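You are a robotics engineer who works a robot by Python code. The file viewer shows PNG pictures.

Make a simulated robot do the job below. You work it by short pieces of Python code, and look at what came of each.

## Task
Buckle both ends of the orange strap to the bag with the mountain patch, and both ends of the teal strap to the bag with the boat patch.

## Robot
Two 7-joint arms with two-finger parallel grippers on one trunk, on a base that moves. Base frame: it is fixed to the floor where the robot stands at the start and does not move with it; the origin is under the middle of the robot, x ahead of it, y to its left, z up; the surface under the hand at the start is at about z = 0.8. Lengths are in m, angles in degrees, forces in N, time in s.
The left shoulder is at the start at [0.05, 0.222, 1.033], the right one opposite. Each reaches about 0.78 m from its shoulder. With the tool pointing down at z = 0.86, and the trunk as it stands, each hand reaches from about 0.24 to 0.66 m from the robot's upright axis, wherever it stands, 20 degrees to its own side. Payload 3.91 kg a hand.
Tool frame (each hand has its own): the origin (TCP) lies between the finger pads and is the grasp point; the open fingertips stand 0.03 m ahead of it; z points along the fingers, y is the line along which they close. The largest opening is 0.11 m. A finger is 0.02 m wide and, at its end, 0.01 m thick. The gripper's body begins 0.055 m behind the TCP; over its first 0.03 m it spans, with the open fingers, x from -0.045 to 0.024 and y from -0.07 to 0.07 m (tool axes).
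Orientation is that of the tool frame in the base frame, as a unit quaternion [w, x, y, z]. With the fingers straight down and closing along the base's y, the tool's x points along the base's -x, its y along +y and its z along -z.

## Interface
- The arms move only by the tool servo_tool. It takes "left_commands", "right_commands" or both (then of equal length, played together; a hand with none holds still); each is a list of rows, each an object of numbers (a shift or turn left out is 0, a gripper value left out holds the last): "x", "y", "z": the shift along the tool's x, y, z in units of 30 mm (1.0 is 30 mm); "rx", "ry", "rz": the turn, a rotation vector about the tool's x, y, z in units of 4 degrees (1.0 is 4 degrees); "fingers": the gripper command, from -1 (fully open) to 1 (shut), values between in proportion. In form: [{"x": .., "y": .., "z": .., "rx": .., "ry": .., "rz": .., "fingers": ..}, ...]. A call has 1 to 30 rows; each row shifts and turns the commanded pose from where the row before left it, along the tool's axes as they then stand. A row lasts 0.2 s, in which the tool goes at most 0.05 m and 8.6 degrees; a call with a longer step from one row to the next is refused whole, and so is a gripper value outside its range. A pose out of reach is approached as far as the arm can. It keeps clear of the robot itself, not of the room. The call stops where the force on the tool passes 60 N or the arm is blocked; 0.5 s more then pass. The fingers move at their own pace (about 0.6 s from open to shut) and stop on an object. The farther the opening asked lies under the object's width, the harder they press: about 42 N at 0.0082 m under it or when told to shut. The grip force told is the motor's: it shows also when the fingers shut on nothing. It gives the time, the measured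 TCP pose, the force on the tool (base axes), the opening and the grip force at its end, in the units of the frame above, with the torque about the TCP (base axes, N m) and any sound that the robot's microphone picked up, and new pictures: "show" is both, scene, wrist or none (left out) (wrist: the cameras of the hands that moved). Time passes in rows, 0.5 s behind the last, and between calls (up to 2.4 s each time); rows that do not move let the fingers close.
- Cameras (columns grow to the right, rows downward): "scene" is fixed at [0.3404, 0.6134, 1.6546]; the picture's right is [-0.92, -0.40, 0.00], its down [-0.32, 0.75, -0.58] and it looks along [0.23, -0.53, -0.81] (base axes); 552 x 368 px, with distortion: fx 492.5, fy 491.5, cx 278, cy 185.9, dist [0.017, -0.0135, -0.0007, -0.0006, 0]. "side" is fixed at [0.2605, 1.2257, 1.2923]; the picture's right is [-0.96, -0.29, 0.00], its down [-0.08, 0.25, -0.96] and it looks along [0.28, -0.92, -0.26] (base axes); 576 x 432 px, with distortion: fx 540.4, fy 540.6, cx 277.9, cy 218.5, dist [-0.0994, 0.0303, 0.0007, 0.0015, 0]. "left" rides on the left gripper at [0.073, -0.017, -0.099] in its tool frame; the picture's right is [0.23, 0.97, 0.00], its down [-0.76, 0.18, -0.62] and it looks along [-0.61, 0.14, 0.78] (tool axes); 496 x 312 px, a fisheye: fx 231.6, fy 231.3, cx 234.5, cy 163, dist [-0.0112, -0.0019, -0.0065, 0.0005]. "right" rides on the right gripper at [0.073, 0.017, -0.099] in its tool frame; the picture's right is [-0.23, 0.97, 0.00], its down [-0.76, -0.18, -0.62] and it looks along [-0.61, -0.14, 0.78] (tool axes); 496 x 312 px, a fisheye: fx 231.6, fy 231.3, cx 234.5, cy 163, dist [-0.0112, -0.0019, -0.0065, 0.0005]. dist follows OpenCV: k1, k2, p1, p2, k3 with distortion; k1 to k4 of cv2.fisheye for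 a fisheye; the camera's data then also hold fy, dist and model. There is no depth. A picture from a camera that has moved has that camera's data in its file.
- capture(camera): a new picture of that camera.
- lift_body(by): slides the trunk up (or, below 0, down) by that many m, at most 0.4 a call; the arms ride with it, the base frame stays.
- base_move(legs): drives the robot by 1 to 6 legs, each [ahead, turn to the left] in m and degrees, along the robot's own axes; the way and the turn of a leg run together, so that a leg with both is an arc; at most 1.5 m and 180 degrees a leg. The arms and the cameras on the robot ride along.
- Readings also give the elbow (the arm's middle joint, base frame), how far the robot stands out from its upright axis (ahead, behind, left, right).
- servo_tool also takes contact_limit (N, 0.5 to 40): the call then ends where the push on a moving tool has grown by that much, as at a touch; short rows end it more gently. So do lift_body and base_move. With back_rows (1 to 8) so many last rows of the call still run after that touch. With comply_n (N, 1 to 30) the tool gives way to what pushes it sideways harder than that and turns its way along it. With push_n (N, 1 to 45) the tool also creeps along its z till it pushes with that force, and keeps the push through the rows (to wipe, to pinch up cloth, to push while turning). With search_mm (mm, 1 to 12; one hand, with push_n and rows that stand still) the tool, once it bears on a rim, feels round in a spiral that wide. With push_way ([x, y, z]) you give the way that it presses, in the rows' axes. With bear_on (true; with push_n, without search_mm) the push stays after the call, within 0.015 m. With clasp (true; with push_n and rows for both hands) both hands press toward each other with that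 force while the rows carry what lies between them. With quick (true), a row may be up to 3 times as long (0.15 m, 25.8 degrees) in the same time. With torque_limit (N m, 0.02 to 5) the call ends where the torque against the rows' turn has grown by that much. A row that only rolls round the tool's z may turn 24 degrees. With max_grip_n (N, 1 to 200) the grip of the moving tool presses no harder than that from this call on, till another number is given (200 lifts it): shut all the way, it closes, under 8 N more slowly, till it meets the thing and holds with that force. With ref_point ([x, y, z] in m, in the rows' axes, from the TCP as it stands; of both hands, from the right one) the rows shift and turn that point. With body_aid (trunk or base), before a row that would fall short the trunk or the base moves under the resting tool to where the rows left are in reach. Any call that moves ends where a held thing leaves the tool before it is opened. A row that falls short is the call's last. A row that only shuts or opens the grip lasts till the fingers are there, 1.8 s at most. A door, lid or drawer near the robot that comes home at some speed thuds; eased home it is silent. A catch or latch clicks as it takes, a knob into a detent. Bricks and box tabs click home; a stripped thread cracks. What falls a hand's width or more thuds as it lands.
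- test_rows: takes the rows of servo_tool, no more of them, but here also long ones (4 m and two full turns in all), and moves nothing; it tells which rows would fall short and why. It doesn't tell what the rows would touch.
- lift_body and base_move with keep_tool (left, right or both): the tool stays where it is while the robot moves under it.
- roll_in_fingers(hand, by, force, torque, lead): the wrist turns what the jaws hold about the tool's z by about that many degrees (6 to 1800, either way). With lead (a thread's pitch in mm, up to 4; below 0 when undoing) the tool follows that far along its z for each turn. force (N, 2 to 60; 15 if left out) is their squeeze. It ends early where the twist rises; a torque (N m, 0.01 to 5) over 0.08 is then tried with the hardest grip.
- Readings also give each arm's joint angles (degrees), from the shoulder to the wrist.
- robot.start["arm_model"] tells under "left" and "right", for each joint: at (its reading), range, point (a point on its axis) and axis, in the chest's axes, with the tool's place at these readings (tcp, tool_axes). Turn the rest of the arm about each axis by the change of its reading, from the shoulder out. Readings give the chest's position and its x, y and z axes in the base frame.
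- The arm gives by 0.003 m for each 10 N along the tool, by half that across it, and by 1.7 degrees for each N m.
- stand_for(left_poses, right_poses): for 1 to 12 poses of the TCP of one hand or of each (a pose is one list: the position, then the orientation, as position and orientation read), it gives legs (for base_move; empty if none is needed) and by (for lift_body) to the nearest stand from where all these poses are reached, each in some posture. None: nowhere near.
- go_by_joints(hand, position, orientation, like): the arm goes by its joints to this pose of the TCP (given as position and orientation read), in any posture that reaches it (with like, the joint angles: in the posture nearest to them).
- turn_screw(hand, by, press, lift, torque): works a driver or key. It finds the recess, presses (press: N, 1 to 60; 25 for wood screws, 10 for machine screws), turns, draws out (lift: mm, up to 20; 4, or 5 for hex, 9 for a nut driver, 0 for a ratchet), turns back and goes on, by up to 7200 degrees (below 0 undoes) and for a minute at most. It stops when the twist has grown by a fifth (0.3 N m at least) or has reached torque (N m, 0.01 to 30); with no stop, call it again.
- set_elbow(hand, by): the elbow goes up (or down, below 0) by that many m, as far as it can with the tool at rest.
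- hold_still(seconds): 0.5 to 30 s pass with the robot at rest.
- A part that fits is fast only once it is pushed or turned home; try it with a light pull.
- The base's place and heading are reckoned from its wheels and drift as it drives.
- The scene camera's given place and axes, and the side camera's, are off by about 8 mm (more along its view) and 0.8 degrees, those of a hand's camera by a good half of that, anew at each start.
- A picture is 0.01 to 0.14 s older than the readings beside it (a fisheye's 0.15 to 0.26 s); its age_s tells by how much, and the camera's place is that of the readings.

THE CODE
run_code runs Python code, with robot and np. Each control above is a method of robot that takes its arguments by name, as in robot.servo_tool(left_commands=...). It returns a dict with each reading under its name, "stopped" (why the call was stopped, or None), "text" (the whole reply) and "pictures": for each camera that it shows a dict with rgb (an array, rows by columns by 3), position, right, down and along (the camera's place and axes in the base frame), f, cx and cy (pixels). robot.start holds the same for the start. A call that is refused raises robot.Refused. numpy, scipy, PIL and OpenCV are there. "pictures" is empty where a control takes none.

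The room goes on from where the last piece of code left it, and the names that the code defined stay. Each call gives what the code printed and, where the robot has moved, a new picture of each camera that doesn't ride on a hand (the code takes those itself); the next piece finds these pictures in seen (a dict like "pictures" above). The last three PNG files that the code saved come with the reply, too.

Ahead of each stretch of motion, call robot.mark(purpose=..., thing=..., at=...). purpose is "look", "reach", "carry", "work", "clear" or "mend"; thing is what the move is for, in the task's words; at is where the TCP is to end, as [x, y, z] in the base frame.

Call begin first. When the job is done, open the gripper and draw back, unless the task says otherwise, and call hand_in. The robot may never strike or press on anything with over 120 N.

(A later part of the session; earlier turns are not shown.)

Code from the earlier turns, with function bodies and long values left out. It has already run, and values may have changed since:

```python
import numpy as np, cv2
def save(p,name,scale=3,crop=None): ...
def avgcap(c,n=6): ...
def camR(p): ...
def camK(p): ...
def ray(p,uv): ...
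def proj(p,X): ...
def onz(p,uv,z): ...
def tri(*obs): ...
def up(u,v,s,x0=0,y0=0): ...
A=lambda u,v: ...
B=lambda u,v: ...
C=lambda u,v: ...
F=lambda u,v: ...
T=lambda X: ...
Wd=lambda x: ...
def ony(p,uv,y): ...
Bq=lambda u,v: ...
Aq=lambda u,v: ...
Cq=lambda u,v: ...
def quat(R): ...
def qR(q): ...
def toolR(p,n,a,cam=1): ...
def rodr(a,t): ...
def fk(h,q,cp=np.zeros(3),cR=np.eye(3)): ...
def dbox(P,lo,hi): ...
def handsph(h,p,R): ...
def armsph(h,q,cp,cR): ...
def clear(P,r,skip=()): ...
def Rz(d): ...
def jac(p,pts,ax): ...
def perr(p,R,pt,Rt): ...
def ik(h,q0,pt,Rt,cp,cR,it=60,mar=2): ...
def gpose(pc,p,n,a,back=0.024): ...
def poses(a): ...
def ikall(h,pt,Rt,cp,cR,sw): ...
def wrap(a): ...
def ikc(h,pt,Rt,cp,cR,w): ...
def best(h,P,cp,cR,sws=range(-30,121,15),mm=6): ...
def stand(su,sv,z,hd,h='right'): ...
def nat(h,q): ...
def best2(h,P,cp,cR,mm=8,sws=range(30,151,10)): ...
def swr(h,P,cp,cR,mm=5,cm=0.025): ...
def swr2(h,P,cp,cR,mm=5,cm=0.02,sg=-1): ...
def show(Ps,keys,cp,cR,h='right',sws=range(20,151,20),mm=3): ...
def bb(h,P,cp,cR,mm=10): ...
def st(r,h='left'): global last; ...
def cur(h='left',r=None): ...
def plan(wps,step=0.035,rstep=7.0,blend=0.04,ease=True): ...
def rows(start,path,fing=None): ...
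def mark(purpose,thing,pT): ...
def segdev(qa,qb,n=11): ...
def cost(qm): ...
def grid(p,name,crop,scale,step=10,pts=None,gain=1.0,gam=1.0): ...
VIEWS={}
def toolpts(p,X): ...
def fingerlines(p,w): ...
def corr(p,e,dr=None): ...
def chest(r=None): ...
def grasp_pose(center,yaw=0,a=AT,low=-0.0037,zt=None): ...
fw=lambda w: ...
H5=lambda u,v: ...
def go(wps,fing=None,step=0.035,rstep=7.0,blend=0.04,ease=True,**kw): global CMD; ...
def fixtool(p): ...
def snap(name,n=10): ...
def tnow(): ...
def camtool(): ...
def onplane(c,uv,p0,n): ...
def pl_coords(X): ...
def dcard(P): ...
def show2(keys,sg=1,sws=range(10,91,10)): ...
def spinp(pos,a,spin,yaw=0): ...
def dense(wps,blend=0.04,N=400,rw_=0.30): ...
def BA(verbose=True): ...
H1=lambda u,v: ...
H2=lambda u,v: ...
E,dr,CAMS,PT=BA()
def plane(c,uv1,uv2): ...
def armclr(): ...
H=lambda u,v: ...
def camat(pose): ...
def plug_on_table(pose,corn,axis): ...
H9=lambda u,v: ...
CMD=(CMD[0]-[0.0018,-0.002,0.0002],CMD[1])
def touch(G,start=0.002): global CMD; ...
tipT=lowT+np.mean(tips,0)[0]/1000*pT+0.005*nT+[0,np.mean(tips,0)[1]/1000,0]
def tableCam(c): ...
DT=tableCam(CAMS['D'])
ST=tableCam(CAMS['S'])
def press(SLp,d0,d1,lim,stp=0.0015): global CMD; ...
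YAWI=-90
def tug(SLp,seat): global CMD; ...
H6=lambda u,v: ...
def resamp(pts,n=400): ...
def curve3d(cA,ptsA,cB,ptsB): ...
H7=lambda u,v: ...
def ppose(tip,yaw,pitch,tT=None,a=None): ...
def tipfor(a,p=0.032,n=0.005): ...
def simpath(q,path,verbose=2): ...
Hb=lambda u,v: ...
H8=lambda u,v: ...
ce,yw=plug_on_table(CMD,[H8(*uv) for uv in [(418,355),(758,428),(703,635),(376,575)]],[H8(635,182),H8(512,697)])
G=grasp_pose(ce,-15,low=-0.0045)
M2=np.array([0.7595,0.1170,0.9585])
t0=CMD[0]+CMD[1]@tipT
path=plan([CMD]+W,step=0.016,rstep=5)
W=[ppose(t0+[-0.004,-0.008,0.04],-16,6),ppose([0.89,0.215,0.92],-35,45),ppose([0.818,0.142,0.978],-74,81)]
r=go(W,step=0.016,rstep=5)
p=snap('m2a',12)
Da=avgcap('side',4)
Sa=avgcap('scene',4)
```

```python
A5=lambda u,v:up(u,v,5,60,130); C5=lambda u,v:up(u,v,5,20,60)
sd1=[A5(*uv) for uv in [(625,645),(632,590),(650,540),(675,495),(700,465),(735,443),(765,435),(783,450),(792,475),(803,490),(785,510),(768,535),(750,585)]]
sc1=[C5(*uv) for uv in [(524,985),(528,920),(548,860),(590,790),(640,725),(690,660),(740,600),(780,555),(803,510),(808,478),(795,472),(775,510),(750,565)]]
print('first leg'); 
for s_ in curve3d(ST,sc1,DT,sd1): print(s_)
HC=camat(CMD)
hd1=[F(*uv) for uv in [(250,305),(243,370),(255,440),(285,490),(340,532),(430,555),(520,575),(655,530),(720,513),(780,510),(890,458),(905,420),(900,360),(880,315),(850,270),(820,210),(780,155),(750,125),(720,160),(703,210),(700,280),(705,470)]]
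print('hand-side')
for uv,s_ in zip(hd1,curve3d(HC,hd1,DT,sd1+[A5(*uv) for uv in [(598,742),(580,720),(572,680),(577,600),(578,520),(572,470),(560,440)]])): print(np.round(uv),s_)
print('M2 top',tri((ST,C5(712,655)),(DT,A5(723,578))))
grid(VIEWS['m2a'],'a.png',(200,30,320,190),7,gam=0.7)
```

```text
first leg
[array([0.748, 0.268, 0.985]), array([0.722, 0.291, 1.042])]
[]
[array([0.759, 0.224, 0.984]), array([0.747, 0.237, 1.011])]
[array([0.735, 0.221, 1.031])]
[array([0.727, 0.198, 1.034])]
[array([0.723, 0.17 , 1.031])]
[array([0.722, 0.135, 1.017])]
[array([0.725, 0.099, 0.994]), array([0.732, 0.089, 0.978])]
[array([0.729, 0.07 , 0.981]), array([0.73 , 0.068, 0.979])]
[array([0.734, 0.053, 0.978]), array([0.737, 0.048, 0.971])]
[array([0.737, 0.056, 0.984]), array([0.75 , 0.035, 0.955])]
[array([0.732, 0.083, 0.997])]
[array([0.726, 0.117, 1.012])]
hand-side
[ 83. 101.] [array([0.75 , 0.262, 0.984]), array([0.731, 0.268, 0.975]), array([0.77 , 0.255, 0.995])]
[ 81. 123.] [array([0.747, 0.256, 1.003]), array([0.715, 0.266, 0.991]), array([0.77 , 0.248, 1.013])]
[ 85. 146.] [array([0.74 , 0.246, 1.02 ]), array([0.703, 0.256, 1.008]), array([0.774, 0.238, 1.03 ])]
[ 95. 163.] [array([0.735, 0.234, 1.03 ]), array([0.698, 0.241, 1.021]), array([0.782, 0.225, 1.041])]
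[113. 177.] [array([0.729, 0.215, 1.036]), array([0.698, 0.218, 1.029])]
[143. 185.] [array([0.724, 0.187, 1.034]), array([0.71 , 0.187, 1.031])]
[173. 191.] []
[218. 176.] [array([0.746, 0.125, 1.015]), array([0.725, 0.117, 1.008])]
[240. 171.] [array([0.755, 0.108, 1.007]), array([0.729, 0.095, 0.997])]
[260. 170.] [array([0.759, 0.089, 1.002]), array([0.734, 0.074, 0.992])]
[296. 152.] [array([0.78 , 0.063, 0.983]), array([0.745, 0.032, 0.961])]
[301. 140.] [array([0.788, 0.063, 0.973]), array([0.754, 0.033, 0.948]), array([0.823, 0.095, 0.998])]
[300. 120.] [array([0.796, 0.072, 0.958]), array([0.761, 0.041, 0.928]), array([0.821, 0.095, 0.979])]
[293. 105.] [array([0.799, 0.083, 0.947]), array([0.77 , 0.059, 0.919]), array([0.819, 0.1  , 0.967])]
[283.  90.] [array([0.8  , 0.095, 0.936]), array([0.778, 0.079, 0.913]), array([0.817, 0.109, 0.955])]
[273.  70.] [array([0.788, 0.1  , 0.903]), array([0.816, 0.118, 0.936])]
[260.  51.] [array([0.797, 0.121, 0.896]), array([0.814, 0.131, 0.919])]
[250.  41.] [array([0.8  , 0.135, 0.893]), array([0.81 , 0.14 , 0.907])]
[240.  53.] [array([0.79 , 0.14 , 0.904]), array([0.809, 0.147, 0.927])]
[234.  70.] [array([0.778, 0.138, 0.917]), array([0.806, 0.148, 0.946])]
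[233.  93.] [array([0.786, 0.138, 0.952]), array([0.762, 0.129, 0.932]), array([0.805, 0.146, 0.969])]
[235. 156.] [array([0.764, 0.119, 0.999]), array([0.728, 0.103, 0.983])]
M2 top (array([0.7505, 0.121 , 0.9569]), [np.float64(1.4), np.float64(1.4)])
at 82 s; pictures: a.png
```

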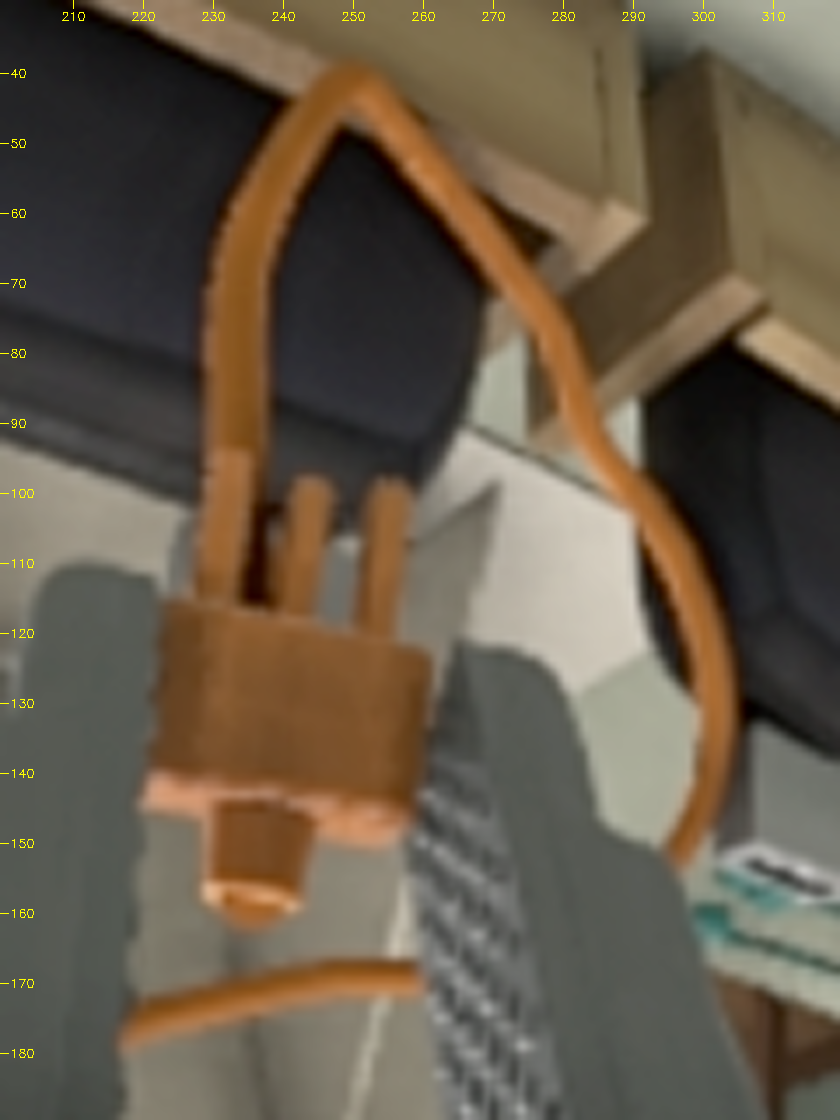

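```python
W=[ppose([0.785,0.158,0.974],-85,87),ppose([0.754,0.156,0.970],-90,90),ppose([0.752,0.128,0.969],-90,90)]
r=go(W,step=0.012,rstep=4,blend=0.012); armclr()
p=snap('m2b',16); save(p,'b.png',3); grid(p,'c.png',(195,55,305,175),10,gam=0.7)
Da=avgcap('side',4); Sa=avgcap('scene',4); grid(Da,'a.png',(170,205,235,290),14,step=5,gam=0.7)
```

```text
t 84.3 stopped None
 pos(T) [0.775  0.1265 1.017 ] F(T) [1.  0.8 0.8] tq [ 0.02 -0.05  0.  ] w 0.0256 g 42.4
 q [48.0, 111.1, -77.9, 77.1, -58.3, 105.6, 15.2] elbow(T) [0.6325 0.1806 1.2706] chest(T) [ 0.2376 -0.136   1.2063] base [0.2555, -0.0909, -42.8]
  > left joints allow a turn about the tool's z of: [190.0, -210.0]
  > stops so far: 1
 err mm/deg [-1.1  1.   1.1 -0.4  0.3  0.1]
 clearance arm (np.float64(0.0782236655840624), 'wall') hand (np.float64(0.08197170970114745), 'wall')
left std 2.5187376056400415
m2b tool(T) [0.7728 0.1264 1.0169] vs cmd [ 1.1  1.2  1.2 -0.3  0.3  0.2]
side std 0.6030534305198633
scene std 0.6216669876277923
at 84 s; pictures: scene, side, b.png, c.png, a.png
```

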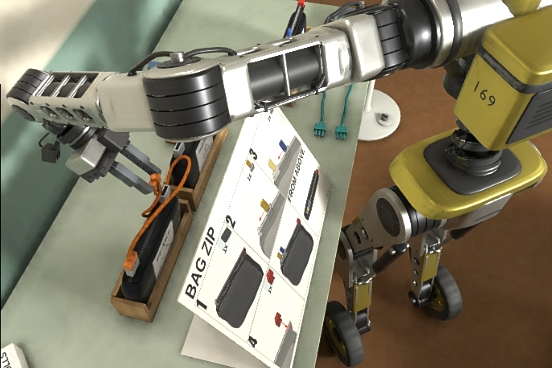

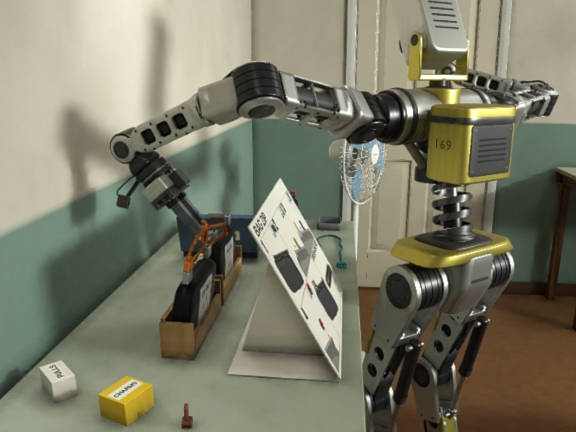

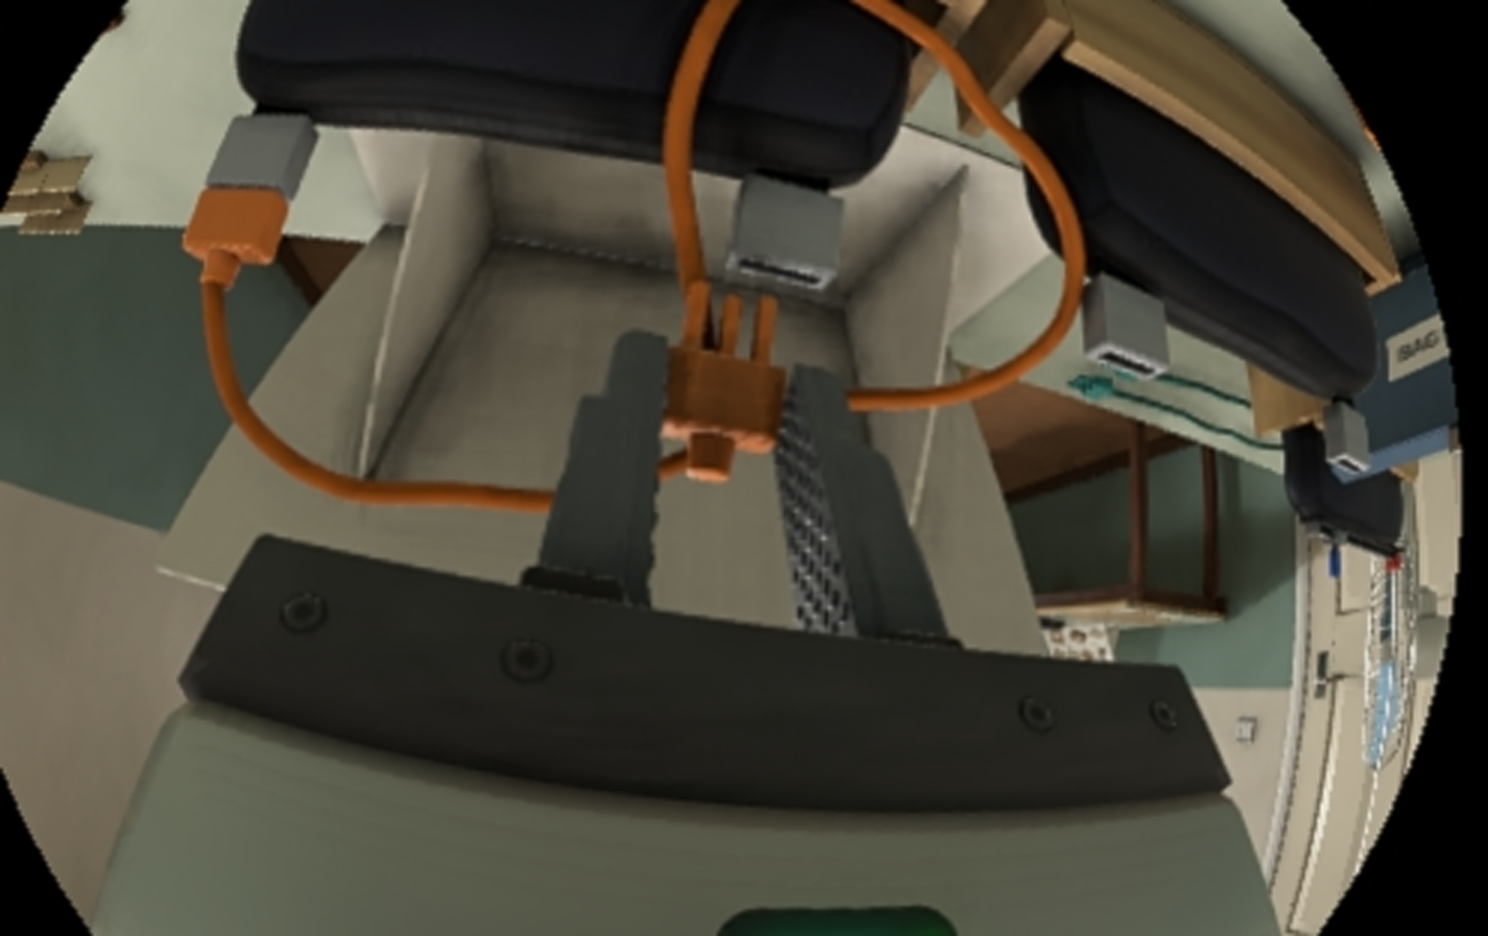

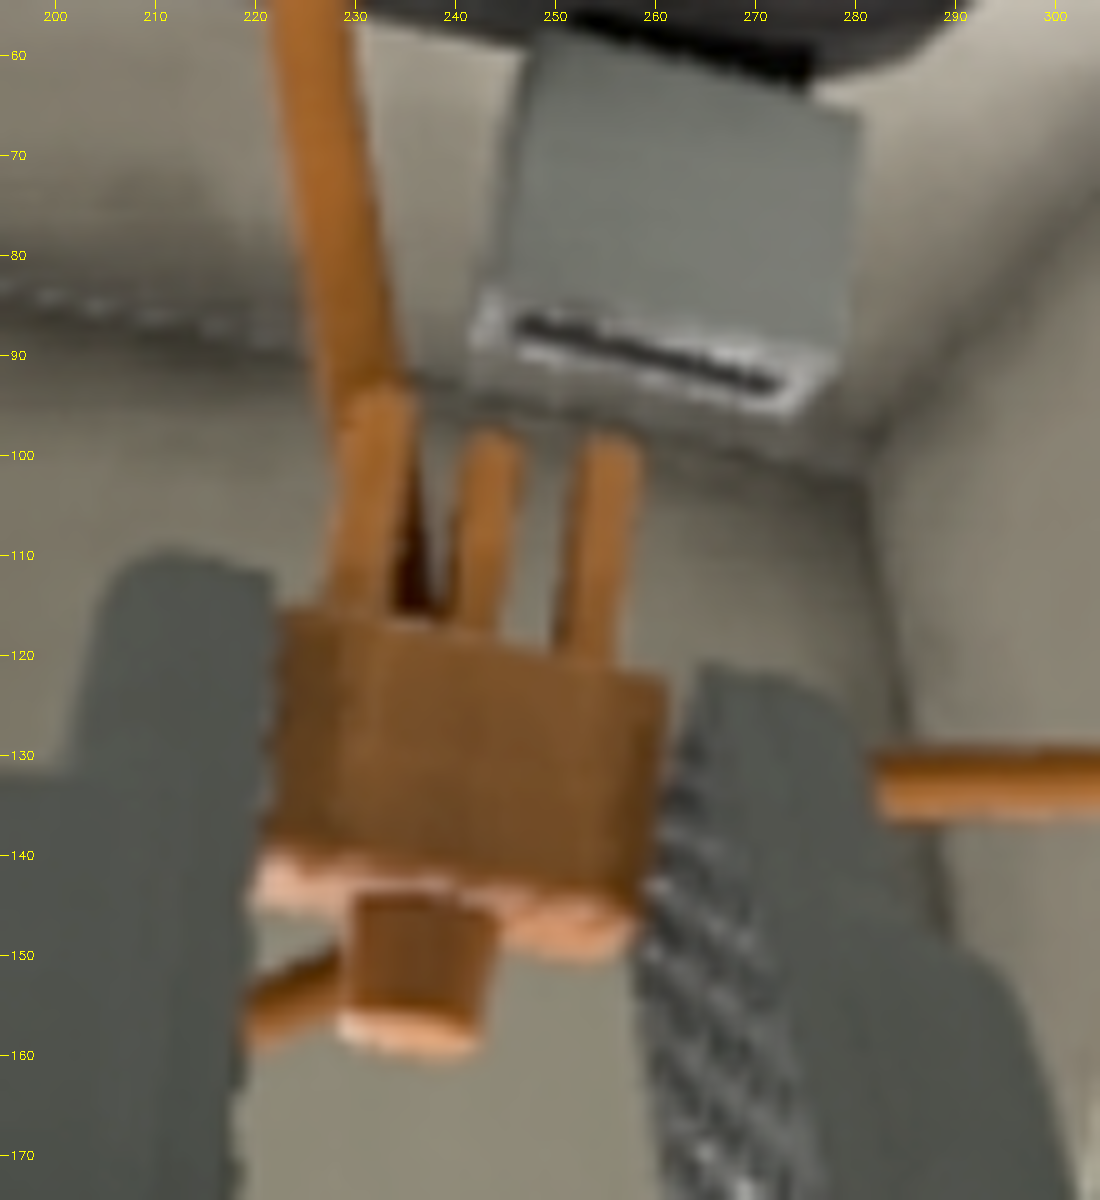

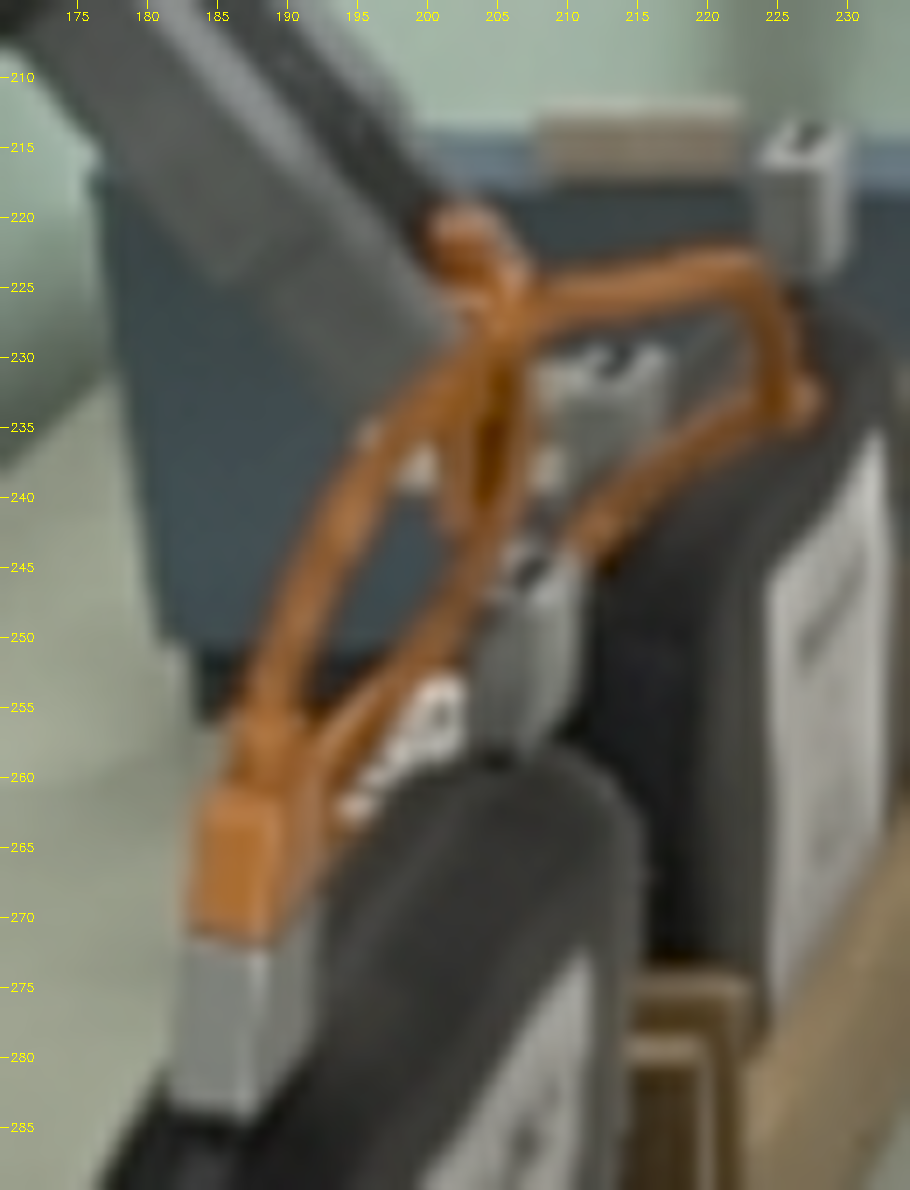

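```python
import inspect
snap('m2c')
print(type(VIEWS['m2c']), VIEWS['m2c'].keys() if isinstance(VIEWS['m2c'],dict) else len(VIEWS['m2c']))
import dis
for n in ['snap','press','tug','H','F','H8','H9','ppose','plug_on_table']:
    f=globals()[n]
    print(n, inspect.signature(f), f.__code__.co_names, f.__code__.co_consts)
```

```text
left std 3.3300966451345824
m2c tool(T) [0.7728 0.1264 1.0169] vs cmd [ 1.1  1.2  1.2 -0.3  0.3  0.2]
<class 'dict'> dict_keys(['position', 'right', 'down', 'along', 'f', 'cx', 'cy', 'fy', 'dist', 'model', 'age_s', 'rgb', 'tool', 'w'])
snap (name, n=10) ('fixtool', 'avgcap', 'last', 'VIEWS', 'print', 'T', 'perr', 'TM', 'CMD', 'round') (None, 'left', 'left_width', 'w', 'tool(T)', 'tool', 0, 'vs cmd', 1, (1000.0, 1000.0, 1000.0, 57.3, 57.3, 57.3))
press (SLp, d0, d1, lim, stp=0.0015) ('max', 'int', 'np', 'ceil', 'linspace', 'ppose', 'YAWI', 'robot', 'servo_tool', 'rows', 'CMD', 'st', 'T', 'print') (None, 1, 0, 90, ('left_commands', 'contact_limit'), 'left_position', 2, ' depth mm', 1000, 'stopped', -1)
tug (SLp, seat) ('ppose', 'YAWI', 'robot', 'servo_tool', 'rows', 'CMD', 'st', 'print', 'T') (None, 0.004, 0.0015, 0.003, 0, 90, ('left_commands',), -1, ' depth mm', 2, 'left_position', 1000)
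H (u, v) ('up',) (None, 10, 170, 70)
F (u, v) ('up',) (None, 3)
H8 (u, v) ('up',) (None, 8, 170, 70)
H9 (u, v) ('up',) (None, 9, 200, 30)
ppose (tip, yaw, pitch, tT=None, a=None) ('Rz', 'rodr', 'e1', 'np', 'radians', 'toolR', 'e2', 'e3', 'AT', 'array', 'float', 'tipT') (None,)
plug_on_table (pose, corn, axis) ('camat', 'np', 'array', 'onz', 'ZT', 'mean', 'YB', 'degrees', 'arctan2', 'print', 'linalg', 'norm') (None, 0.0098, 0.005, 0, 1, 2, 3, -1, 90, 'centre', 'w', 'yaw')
at 84 s; pictures: none, as the robot has not moved
```

```python
grid(VIEWS['m2c'],'a.png',(195,55,295,125),10,step=10)
Sa=avgcap('side',10)
grid(Sa,'b.png',(170,200,250,270),12,step=10)
Da=avgcap('scene',10)
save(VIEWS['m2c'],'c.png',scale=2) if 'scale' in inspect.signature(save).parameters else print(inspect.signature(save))
```

```text
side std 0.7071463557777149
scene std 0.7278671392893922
at 84 s; pictures: a.png, b.png, c.png
```

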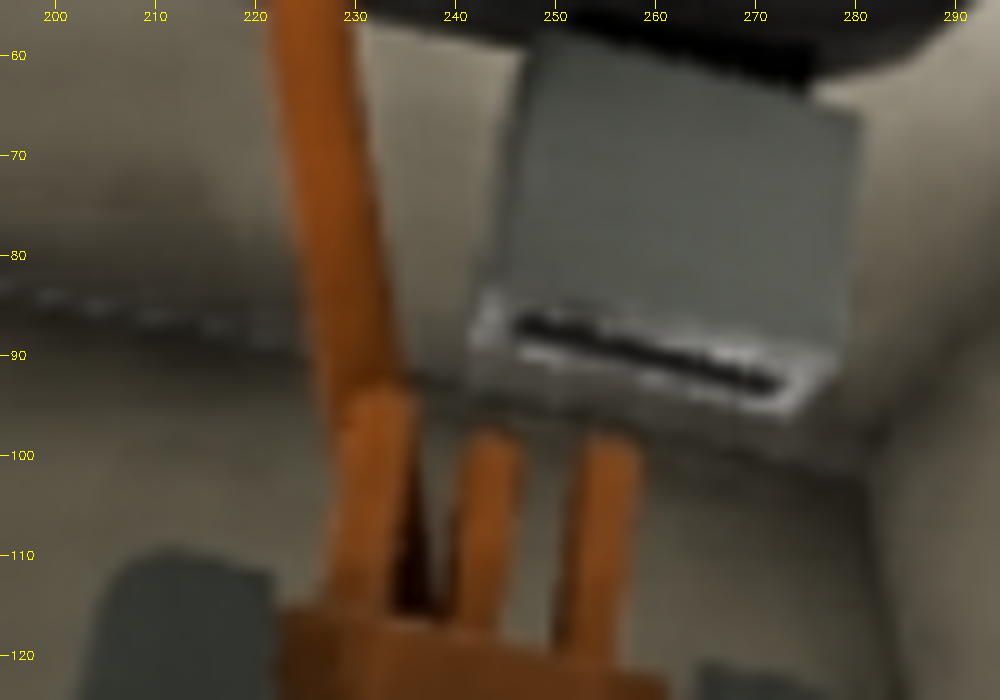

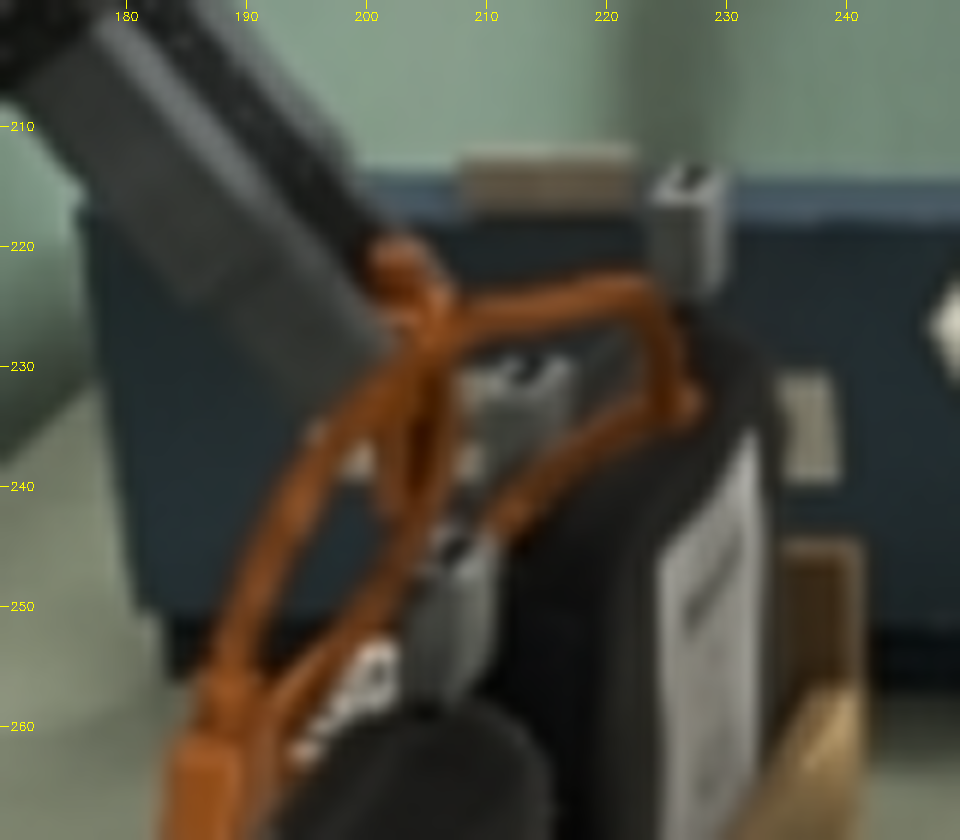

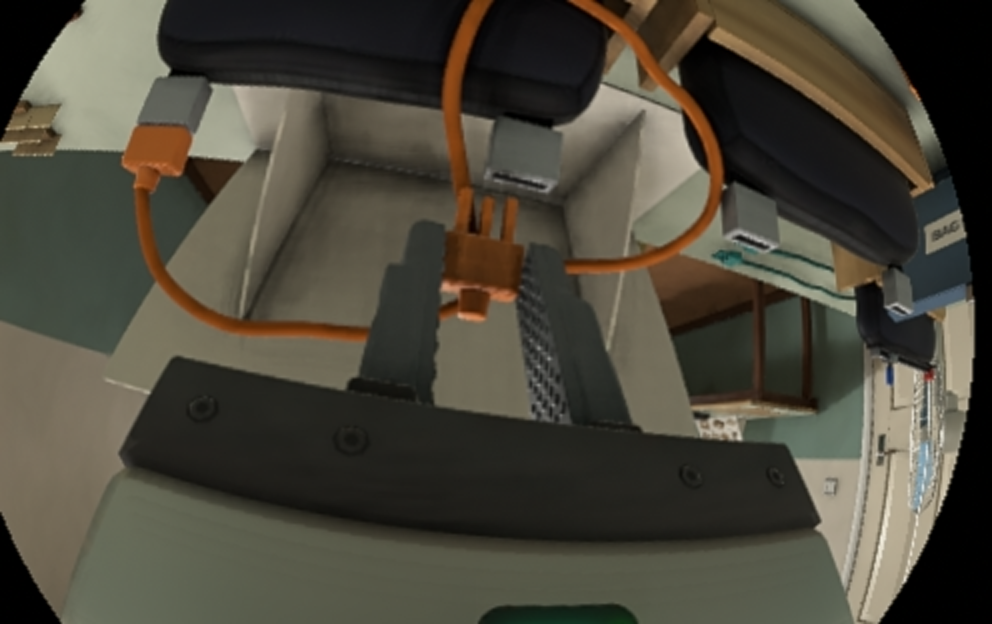

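```python
cam=camat(CMD)
Q=lambda u,v: up(u,v,10,195,55)
sl=Q(650,355); e1_=Q(515,325); e2_=Q(785,388)
tipc=Q((385+612)/2,(385+437)/2)
print('tip proj hand',proj(cam,np.array([0.752,0.128,0.969])),tipc)
for z in [0.955,0.957,0.959]:
    print(z,onz(cam,sl,z),onz(cam,e1_,z),onz(cam,e2_,z))
print('side proj tip',proj(DT,np.array([0.752,0.128,0.969])), 'M2 old',proj(DT,PT['M2']),'M1',proj(DT,PT['M1']),'B1',proj(DT,PT['B1']),'B2',proj(DT,PT['B2']))
ss=up(455,545,12,170,200); print(ss, up(525,370,12,170,200), up(690,180,12,170,200))
print(tri((cam,sl),(DT,ss)))
grid(Da,'a.png',(130,130,230,200),10,step=10,pts=None)
print(proj(ST,PT['M2']),proj(ST,PT['B1']))
```

```text
tip proj hand [[244.5372  95.7357]] (244.4, 95.65)
0.955 [0.7412 0.1157 0.955 ] [0.741  0.1263 0.955 ] [0.7413 0.1048 0.955 ]
0.957 [0.7445 0.1164 0.957 ] [0.7443 0.1268 0.957 ] [0.7446 0.1058 0.957 ]
0.959 [0.7477 0.1171 0.959 ] [0.7475 0.1272 0.959 ] [0.7478 0.1067 0.959 ]
side proj tip [[203.0142 240.8108]] M2 old [[201.536  244.3503]] M1 [[181.2801 268.4352]] B1 [[212.7515 230.9411]] B2 [[226.7091 214.2318]]
(207.45833333333334, 244.95833333333334) (213.29166666666666, 230.375) (227.04166666666666, 214.54166666666666)
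(array([0.7457, 0.1168, 0.9572]), [np.float64(0.5), np.float64(0.5)])
[[157.6378 187.737 ]] [[177.2999 144.5979]]
at 84 s; pictures: a.png
```

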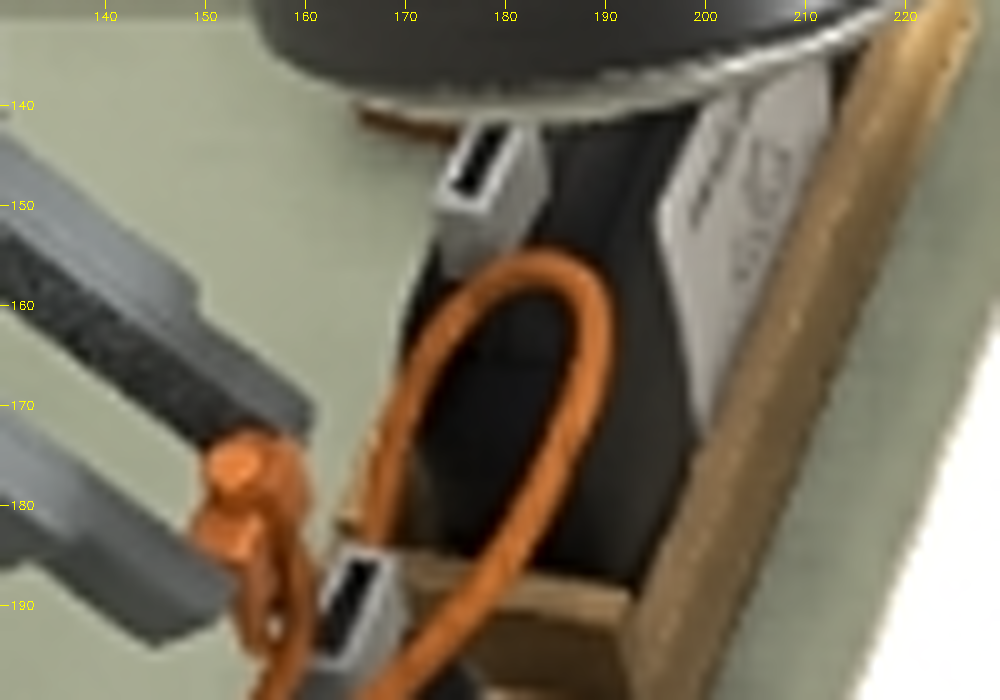

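```python
sc=up(348,605,10,130,130)
print(tri((cam,sl),(DT,ss),(ST,sc)), tri((DT,ss),(ST,sc)), tri((cam,sl),(ST,sc)))
PITCH=85.5
def axd():
    R=ppose([0,0,0],YAWI,PITCH)[1]; R0=ppose([0,0,0],YAWI,90)[1]
    return R@R0.T@np.array([0,0,-1.0])
print(axd())
SL=np.array([0.7455,0.1168,0.9572])
P=ppose(SL-0.003*axd(),YAWI,PITCH)
print(P)
print(CMD[0], last['left_position'], T(np.array(last['left_position'])))
path=plan([CMD,P],step=0.006,rstep=1.5) 
print(len(path))
```

```text
(array([0.7456, 0.1177, 0.957 ]), [np.float64(1.2), np.float64(0.2), np.float64(1.2)]) (array([0.7453, 0.1194, 0.9575]), [np.float64(0.1), np.float64(0.1)]) (array([0.7455, 0.1177, 0.957 ]), [np.float64(1.2), np.float64(1.2)])
[ 0.0785  0.     -0.9969]
(array([0.7633, 0.1164, 1.0109]), array([[ 0.8141,  0.    , -0.5807],
       [ 0.    , -1.    , -0.    ],
       [-0.5807,  0.    , -0.8141]]))
[0.7739 0.1276 1.0181] [0.7417, 0.2579, 1.017] [0.775  0.1265 1.017 ]
4
at 84 s; pictures: none, as the robot has not moved
```

```python
SL=np.array([0.7455,0.1170,0.9572])
Pm=ppose(SL-0.008*axd()+np.array([0.001,0.002,0]),YAWI,86.5)
P=ppose(SL-0.003*axd(),YAWI,PITCH)
mark('carry','second end of the orange strap',ppose(SL+0.019*axd(),YAWI,PITCH)[0])
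r=go([Pm,P],step=0.005,rstep=1.5,blend=0.004)
snap('m2d')
grid(VIEWS['m2d'],'a.png',(195,55,295,125),10,step=10)
Sa=avgcap('side',10); grid(Sa,'b.png',(170,200,250,270),12,step=10)
Da=avgcap('scene',10); grid(Da,'c.png',(130,150,230,220),10,step=10)
```

```text
t 85.8 stopped None
 pos(T) [0.7642 0.1162 1.0081] F(T) [-0.1  0.1  0.6] tq [0.02 0.01 0.01] w 0.0256 g 41.7
 q [48.9, 114.7, -79.1, 85.1, -58.4, 98.7, 18.4] elbow(T) [0.6196 0.1909 1.2792] chest(T) [ 0.2374 -0.1359  1.2063] base [0.2555, -0.0909, -42.8]
  > left joints allow a turn about the tool's z of: [190.0, -220.0]
  > stops so far: 1
 err mm/deg [-0.9  0.3  2.8 -0.   0.3  0.3]
left std 3.5501525710898267
m2d tool(T) [0.7627 0.1159 1.0097] vs cmd [ 0.6  0.7  1.2 -0.1  0.4  0.3]
side std 0.7072534853512372
scene std 0.7275827528939328
at 86 s; pictures: scene, side, a.png, b.png, c.png
```

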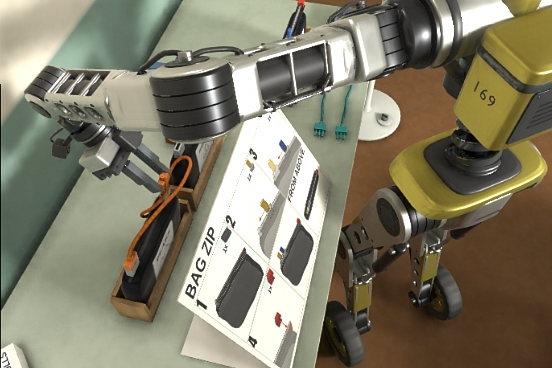

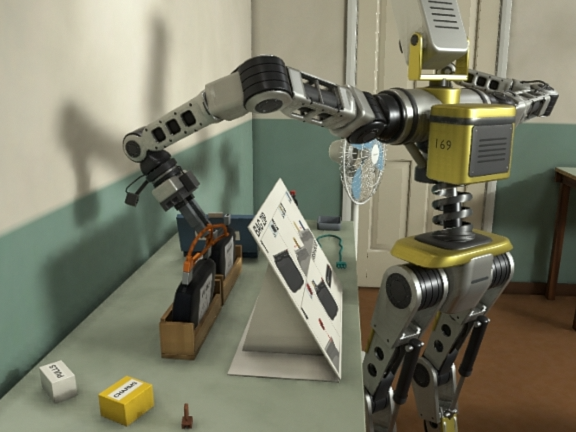

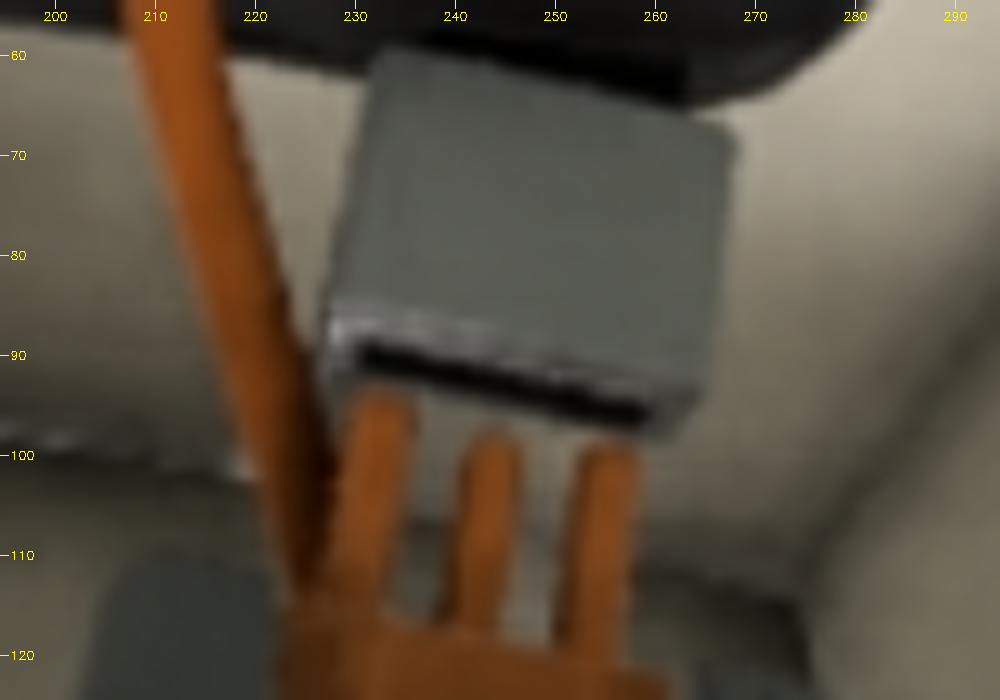

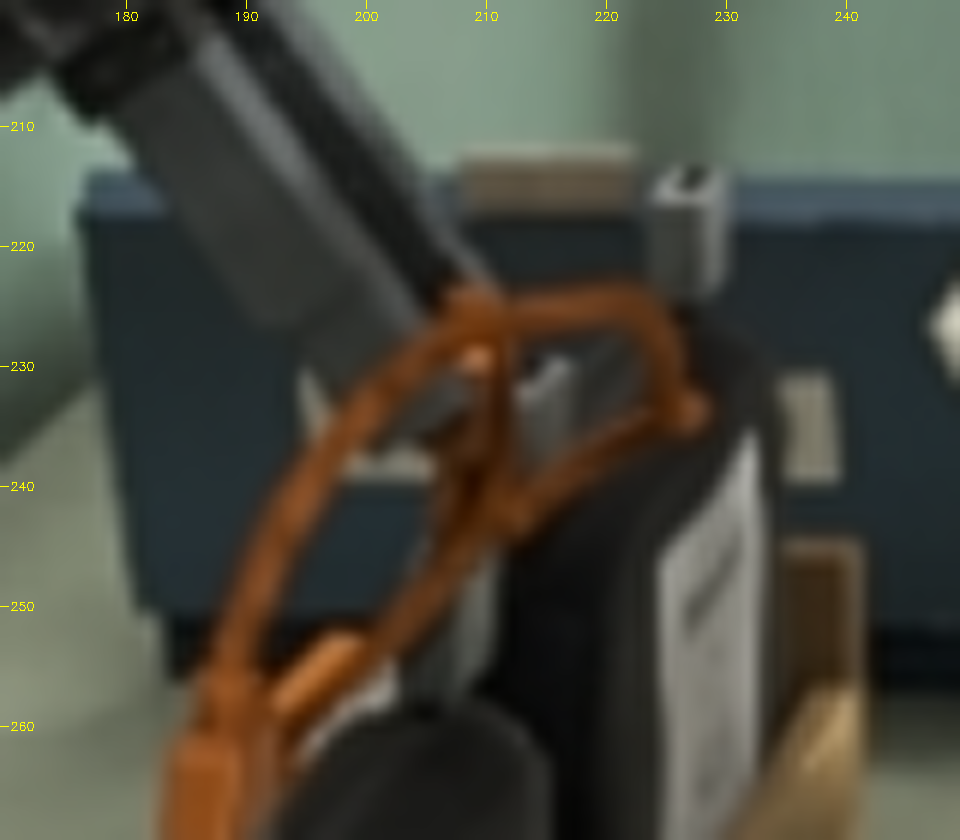

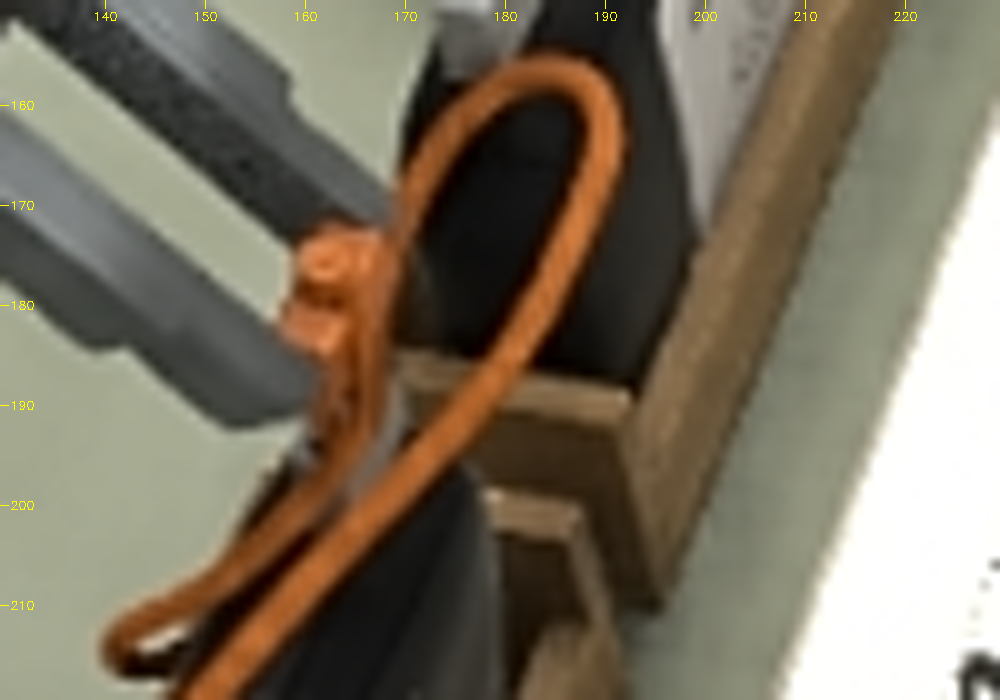

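```python
cam=camat(CMD)
print(proj(cam,SL), Q(503,382))
print(onz(cam,Q(503,382),SL[2]), onz(cam,Q(358,350),SL[2]), onz(cam,Q(648,415),SL[2]))
def press2(SLp,d0,d1,lim,stp=0.0015):
    global CMD
    n=max(1,int(np.ceil((d1-d0)/stp)))
    path=[ppose(SLp+d*axd(),YAWI,PITCH) for d in np.linspace(d0,d1,n+1)[1:]]
    r=robot.servo_tool(left_commands=rows(CMD,path),contact_limit=lim)
    st(r)
    p=T(np.array(r['left_position']))
    dep=(p-ppose(SLp,YAWI,PITCH)[0])@axd()
    print(' depth mm',dep*1000)
    CMD=ppose(SLp+dep*axd(),YAWI,PITCH) if r['stopped'] else path[-1]
    return r
dis.dis(press)
```

```text
[[245.0956  92.0681]] (244.85, 92.75)
[0.7446 0.117  0.9572] [0.7447 0.1273 0.9572] [0.7447 0.1065 0.9572]
   3           RESUME                   0

   5           LOAD_GLOBAL              1 (max + NULL)
               LOAD_CONST               1 (1)
               LOAD_GLOBAL              3 (int + NULL)
               LOAD_GLOBAL              4 (np)
               LOAD_ATTR                7 (ceil + NULL|self)
               LOAD_FAST_LOAD_FAST     33 (d1, d0)
               BINARY_OP               10 (-)
               LOAD_FAST                4 (stp)
               BINARY_OP               11 (/)
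               CALL                     1
               CALL                     1
               CALL                     2
               STORE_FAST               5 (n)
               LOAD_GLOBAL              4 (np)
               LOAD_ATTR                9 (linspace + NULL|self)
               LOAD_FAST_LOAD_FAST     18 (d0, d1)
               LOAD_FAST                5 (n)
               LOAD_CONST               1 (1)
               BINARY_OP                0 (+)
               CALL                     3
               LOAD_CONST               1 (1)
               LOAD_CONST               0 (None)
               BINARY_SLICE
               GET_ITER
               LOAD_FAST_AND_CLEAR      6 (d)
               SWAP                     2
       L1:     BUILD_LIST               0
               SWAP                     2
               GET_ITER
       L2:     FOR_ITER                26 (to L3)
               STORE_FAST               6 (d)
               LOAD_GLOBAL             11 (ppose + NULL)
               LOAD_FAST                0 (SLp)
               LOAD_CONST               2 (0)
               LOAD_CONST               2 (0)
               LOAD_FAST                6 (d)
               BUILD_LIST               3
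               BINARY_OP               10 (-)
               LOAD_GLOBAL             12 (YAWI)
               LOAD_CONST               3 (90)
               CALL                     3
               LIST_APPEND              2
               JUMP_BACKWARD           28 (to L2)
       L3:     END_FOR
               POP_TOP
       L4:     STORE_FAST               7 (path)
               STORE_FAST               6 (d)

   6           LOAD_GLOBAL             14 (robot)
               LOAD_ATTR               17 (servo_tool + NULL|self)
               LOAD_GLOBAL             19 (rows + NULL)
               LOAD_GLOBAL             20 (CMD)
               LOAD_FAST                7 (path)
               CALL                     2
               LOAD_FAST                3 (lim)
               LOAD_CONST               4 (('left_commands', 'contact_limit'))
               CALL_KW                  2
               STORE_FAST               8 (r)
               LOAD_GLOBAL             23 (st + NULL)
               LOAD_FAST                8 (r)
               CALL                     1
               POP_TOP

   7           LOAD_GLOBAL             25 (T + NULL)
               LOAD_FAST                8 (r)
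               LOAD_CONST               5 ('left_position')
               BINARY_SUBSCR
               CALL                     1
               LOAD_CONST               6 (2)
               BINARY_SUBSCR
               STORE_FAST               9 (pz)
               LOAD_GLOBAL             11 (ppose + NULL)
               LOAD_FAST                0 (SLp)
               LOAD_GLOBAL             12 (YAWI)
               LOAD_CONST               3 (90)
               CALL                     3
               LOAD_CONST               2 (0)
               BINARY_SUBSCR
               LOAD_CONST               6 (2)
               BINARY_SUBSCR
               LOAD_FAST                9 (pz)
               BINARY_OP               10 (-)
               STORE_FAST              10 (dep)
               LOAD_GLOBAL             27 (print + NULL)
               LOAD_CONST               7 (' depth mm')
               LOAD_FAST               10 (dep)
               LOAD_CONST               8 (1000)
               BINARY_OP                5 (*)
               CALL                     2
               POP_TOP

   8           LOAD_FAST                8 (r)
               LOAD_CONST               9 ('stopped')
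               BINARY_SUBSCR
               TO_BOOL
               POP_JUMP_IF_FALSE       25 (to L5)
               LOAD_GLOBAL             11 (ppose + NULL)
               LOAD_FAST                0 (SLp)
               LOAD_CONST               2 (0)
               LOAD_CONST               2 (0)
               LOAD_FAST               10 (dep)
               BUILD_LIST               3
               BINARY_OP               10 (-)
               LOAD_GLOBAL             12 (YAWI)
               LOAD_CONST               3 (90)
               CALL                     3
               STORE_GLOBAL            10 (CMD)

   9           LOAD_FAST                8 (r)
               RETURN_VALUE

   8   L5:     LOAD_FAST                7 (path)
               LOAD_CONST              10 (-1)
               BINARY_SUBSCR
               STORE_GLOBAL            10 (CMD)

   9           LOAD_FAST                8 (r)
               RETURN_VALUE

  --   L6:     SWAP                     2
               POP_TOP

   5           SWAP                     2
               STORE_FAST               6 (d)
               RERAISE                  0
ExceptionTable:
  L1 to L4 -> L6 [2]
at 86 s; pictures: none, as the robot has not moved
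```

```python
SL=np.array([0.7451,0.1170,0.9574])
mark('work','second end of the orange strap',ppose(SL+0.019*axd(),YAWI,PITCH)[0])
r=press2(SL,-0.003,0.021,8)
snap('m2e')
grid(VIEWS['m2e'],'a.png',(195,75,295,145),10,step=10)
Sa=avgcap('side',10); grid(Sa,'b.png',(170,210,250,280),12,step=10)
```

```text
t 89.0 stopped stopped in row 14 (left hand): the force on the tool changed by as much as was asked; the commanded pose now lies on the row's line, as far along as the tool got
 pos(T) [0.7665 0.1166 0.9946] F(T) [ 2.2 -0.4 -0.3] tq [ 0.03 -0.13 -0.03] w 0.0256 g 41.8
 q [48.4, 113.3, -80.7, 84.1, -58.4, 96.5, 17.8] elbow(T) [0.6247 0.1856 1.2729] chest(T) [ 0.2376 -0.136   1.2062] base [0.2555, -0.0909, -42.8]
  > left joints allow a turn about the tool's z of: [190.0, -160.0]
  > stops so far: 1
  > stopped in row 14 (left hand): the force on the tool changed by as much as was asked; the commanded pose now lies on the row's line, as far along as the tool got
 depth mm 13.721970244394093
left std 3.0663465721888516
m2e tool(T) [0.7653 0.1143 0.9939] vs cmd [-1.1  2.2  0.5 -0.1  0.5  0.2]
side std 0.707037855700513
at 89 s; pictures: scene, side, a.png, b.png
```

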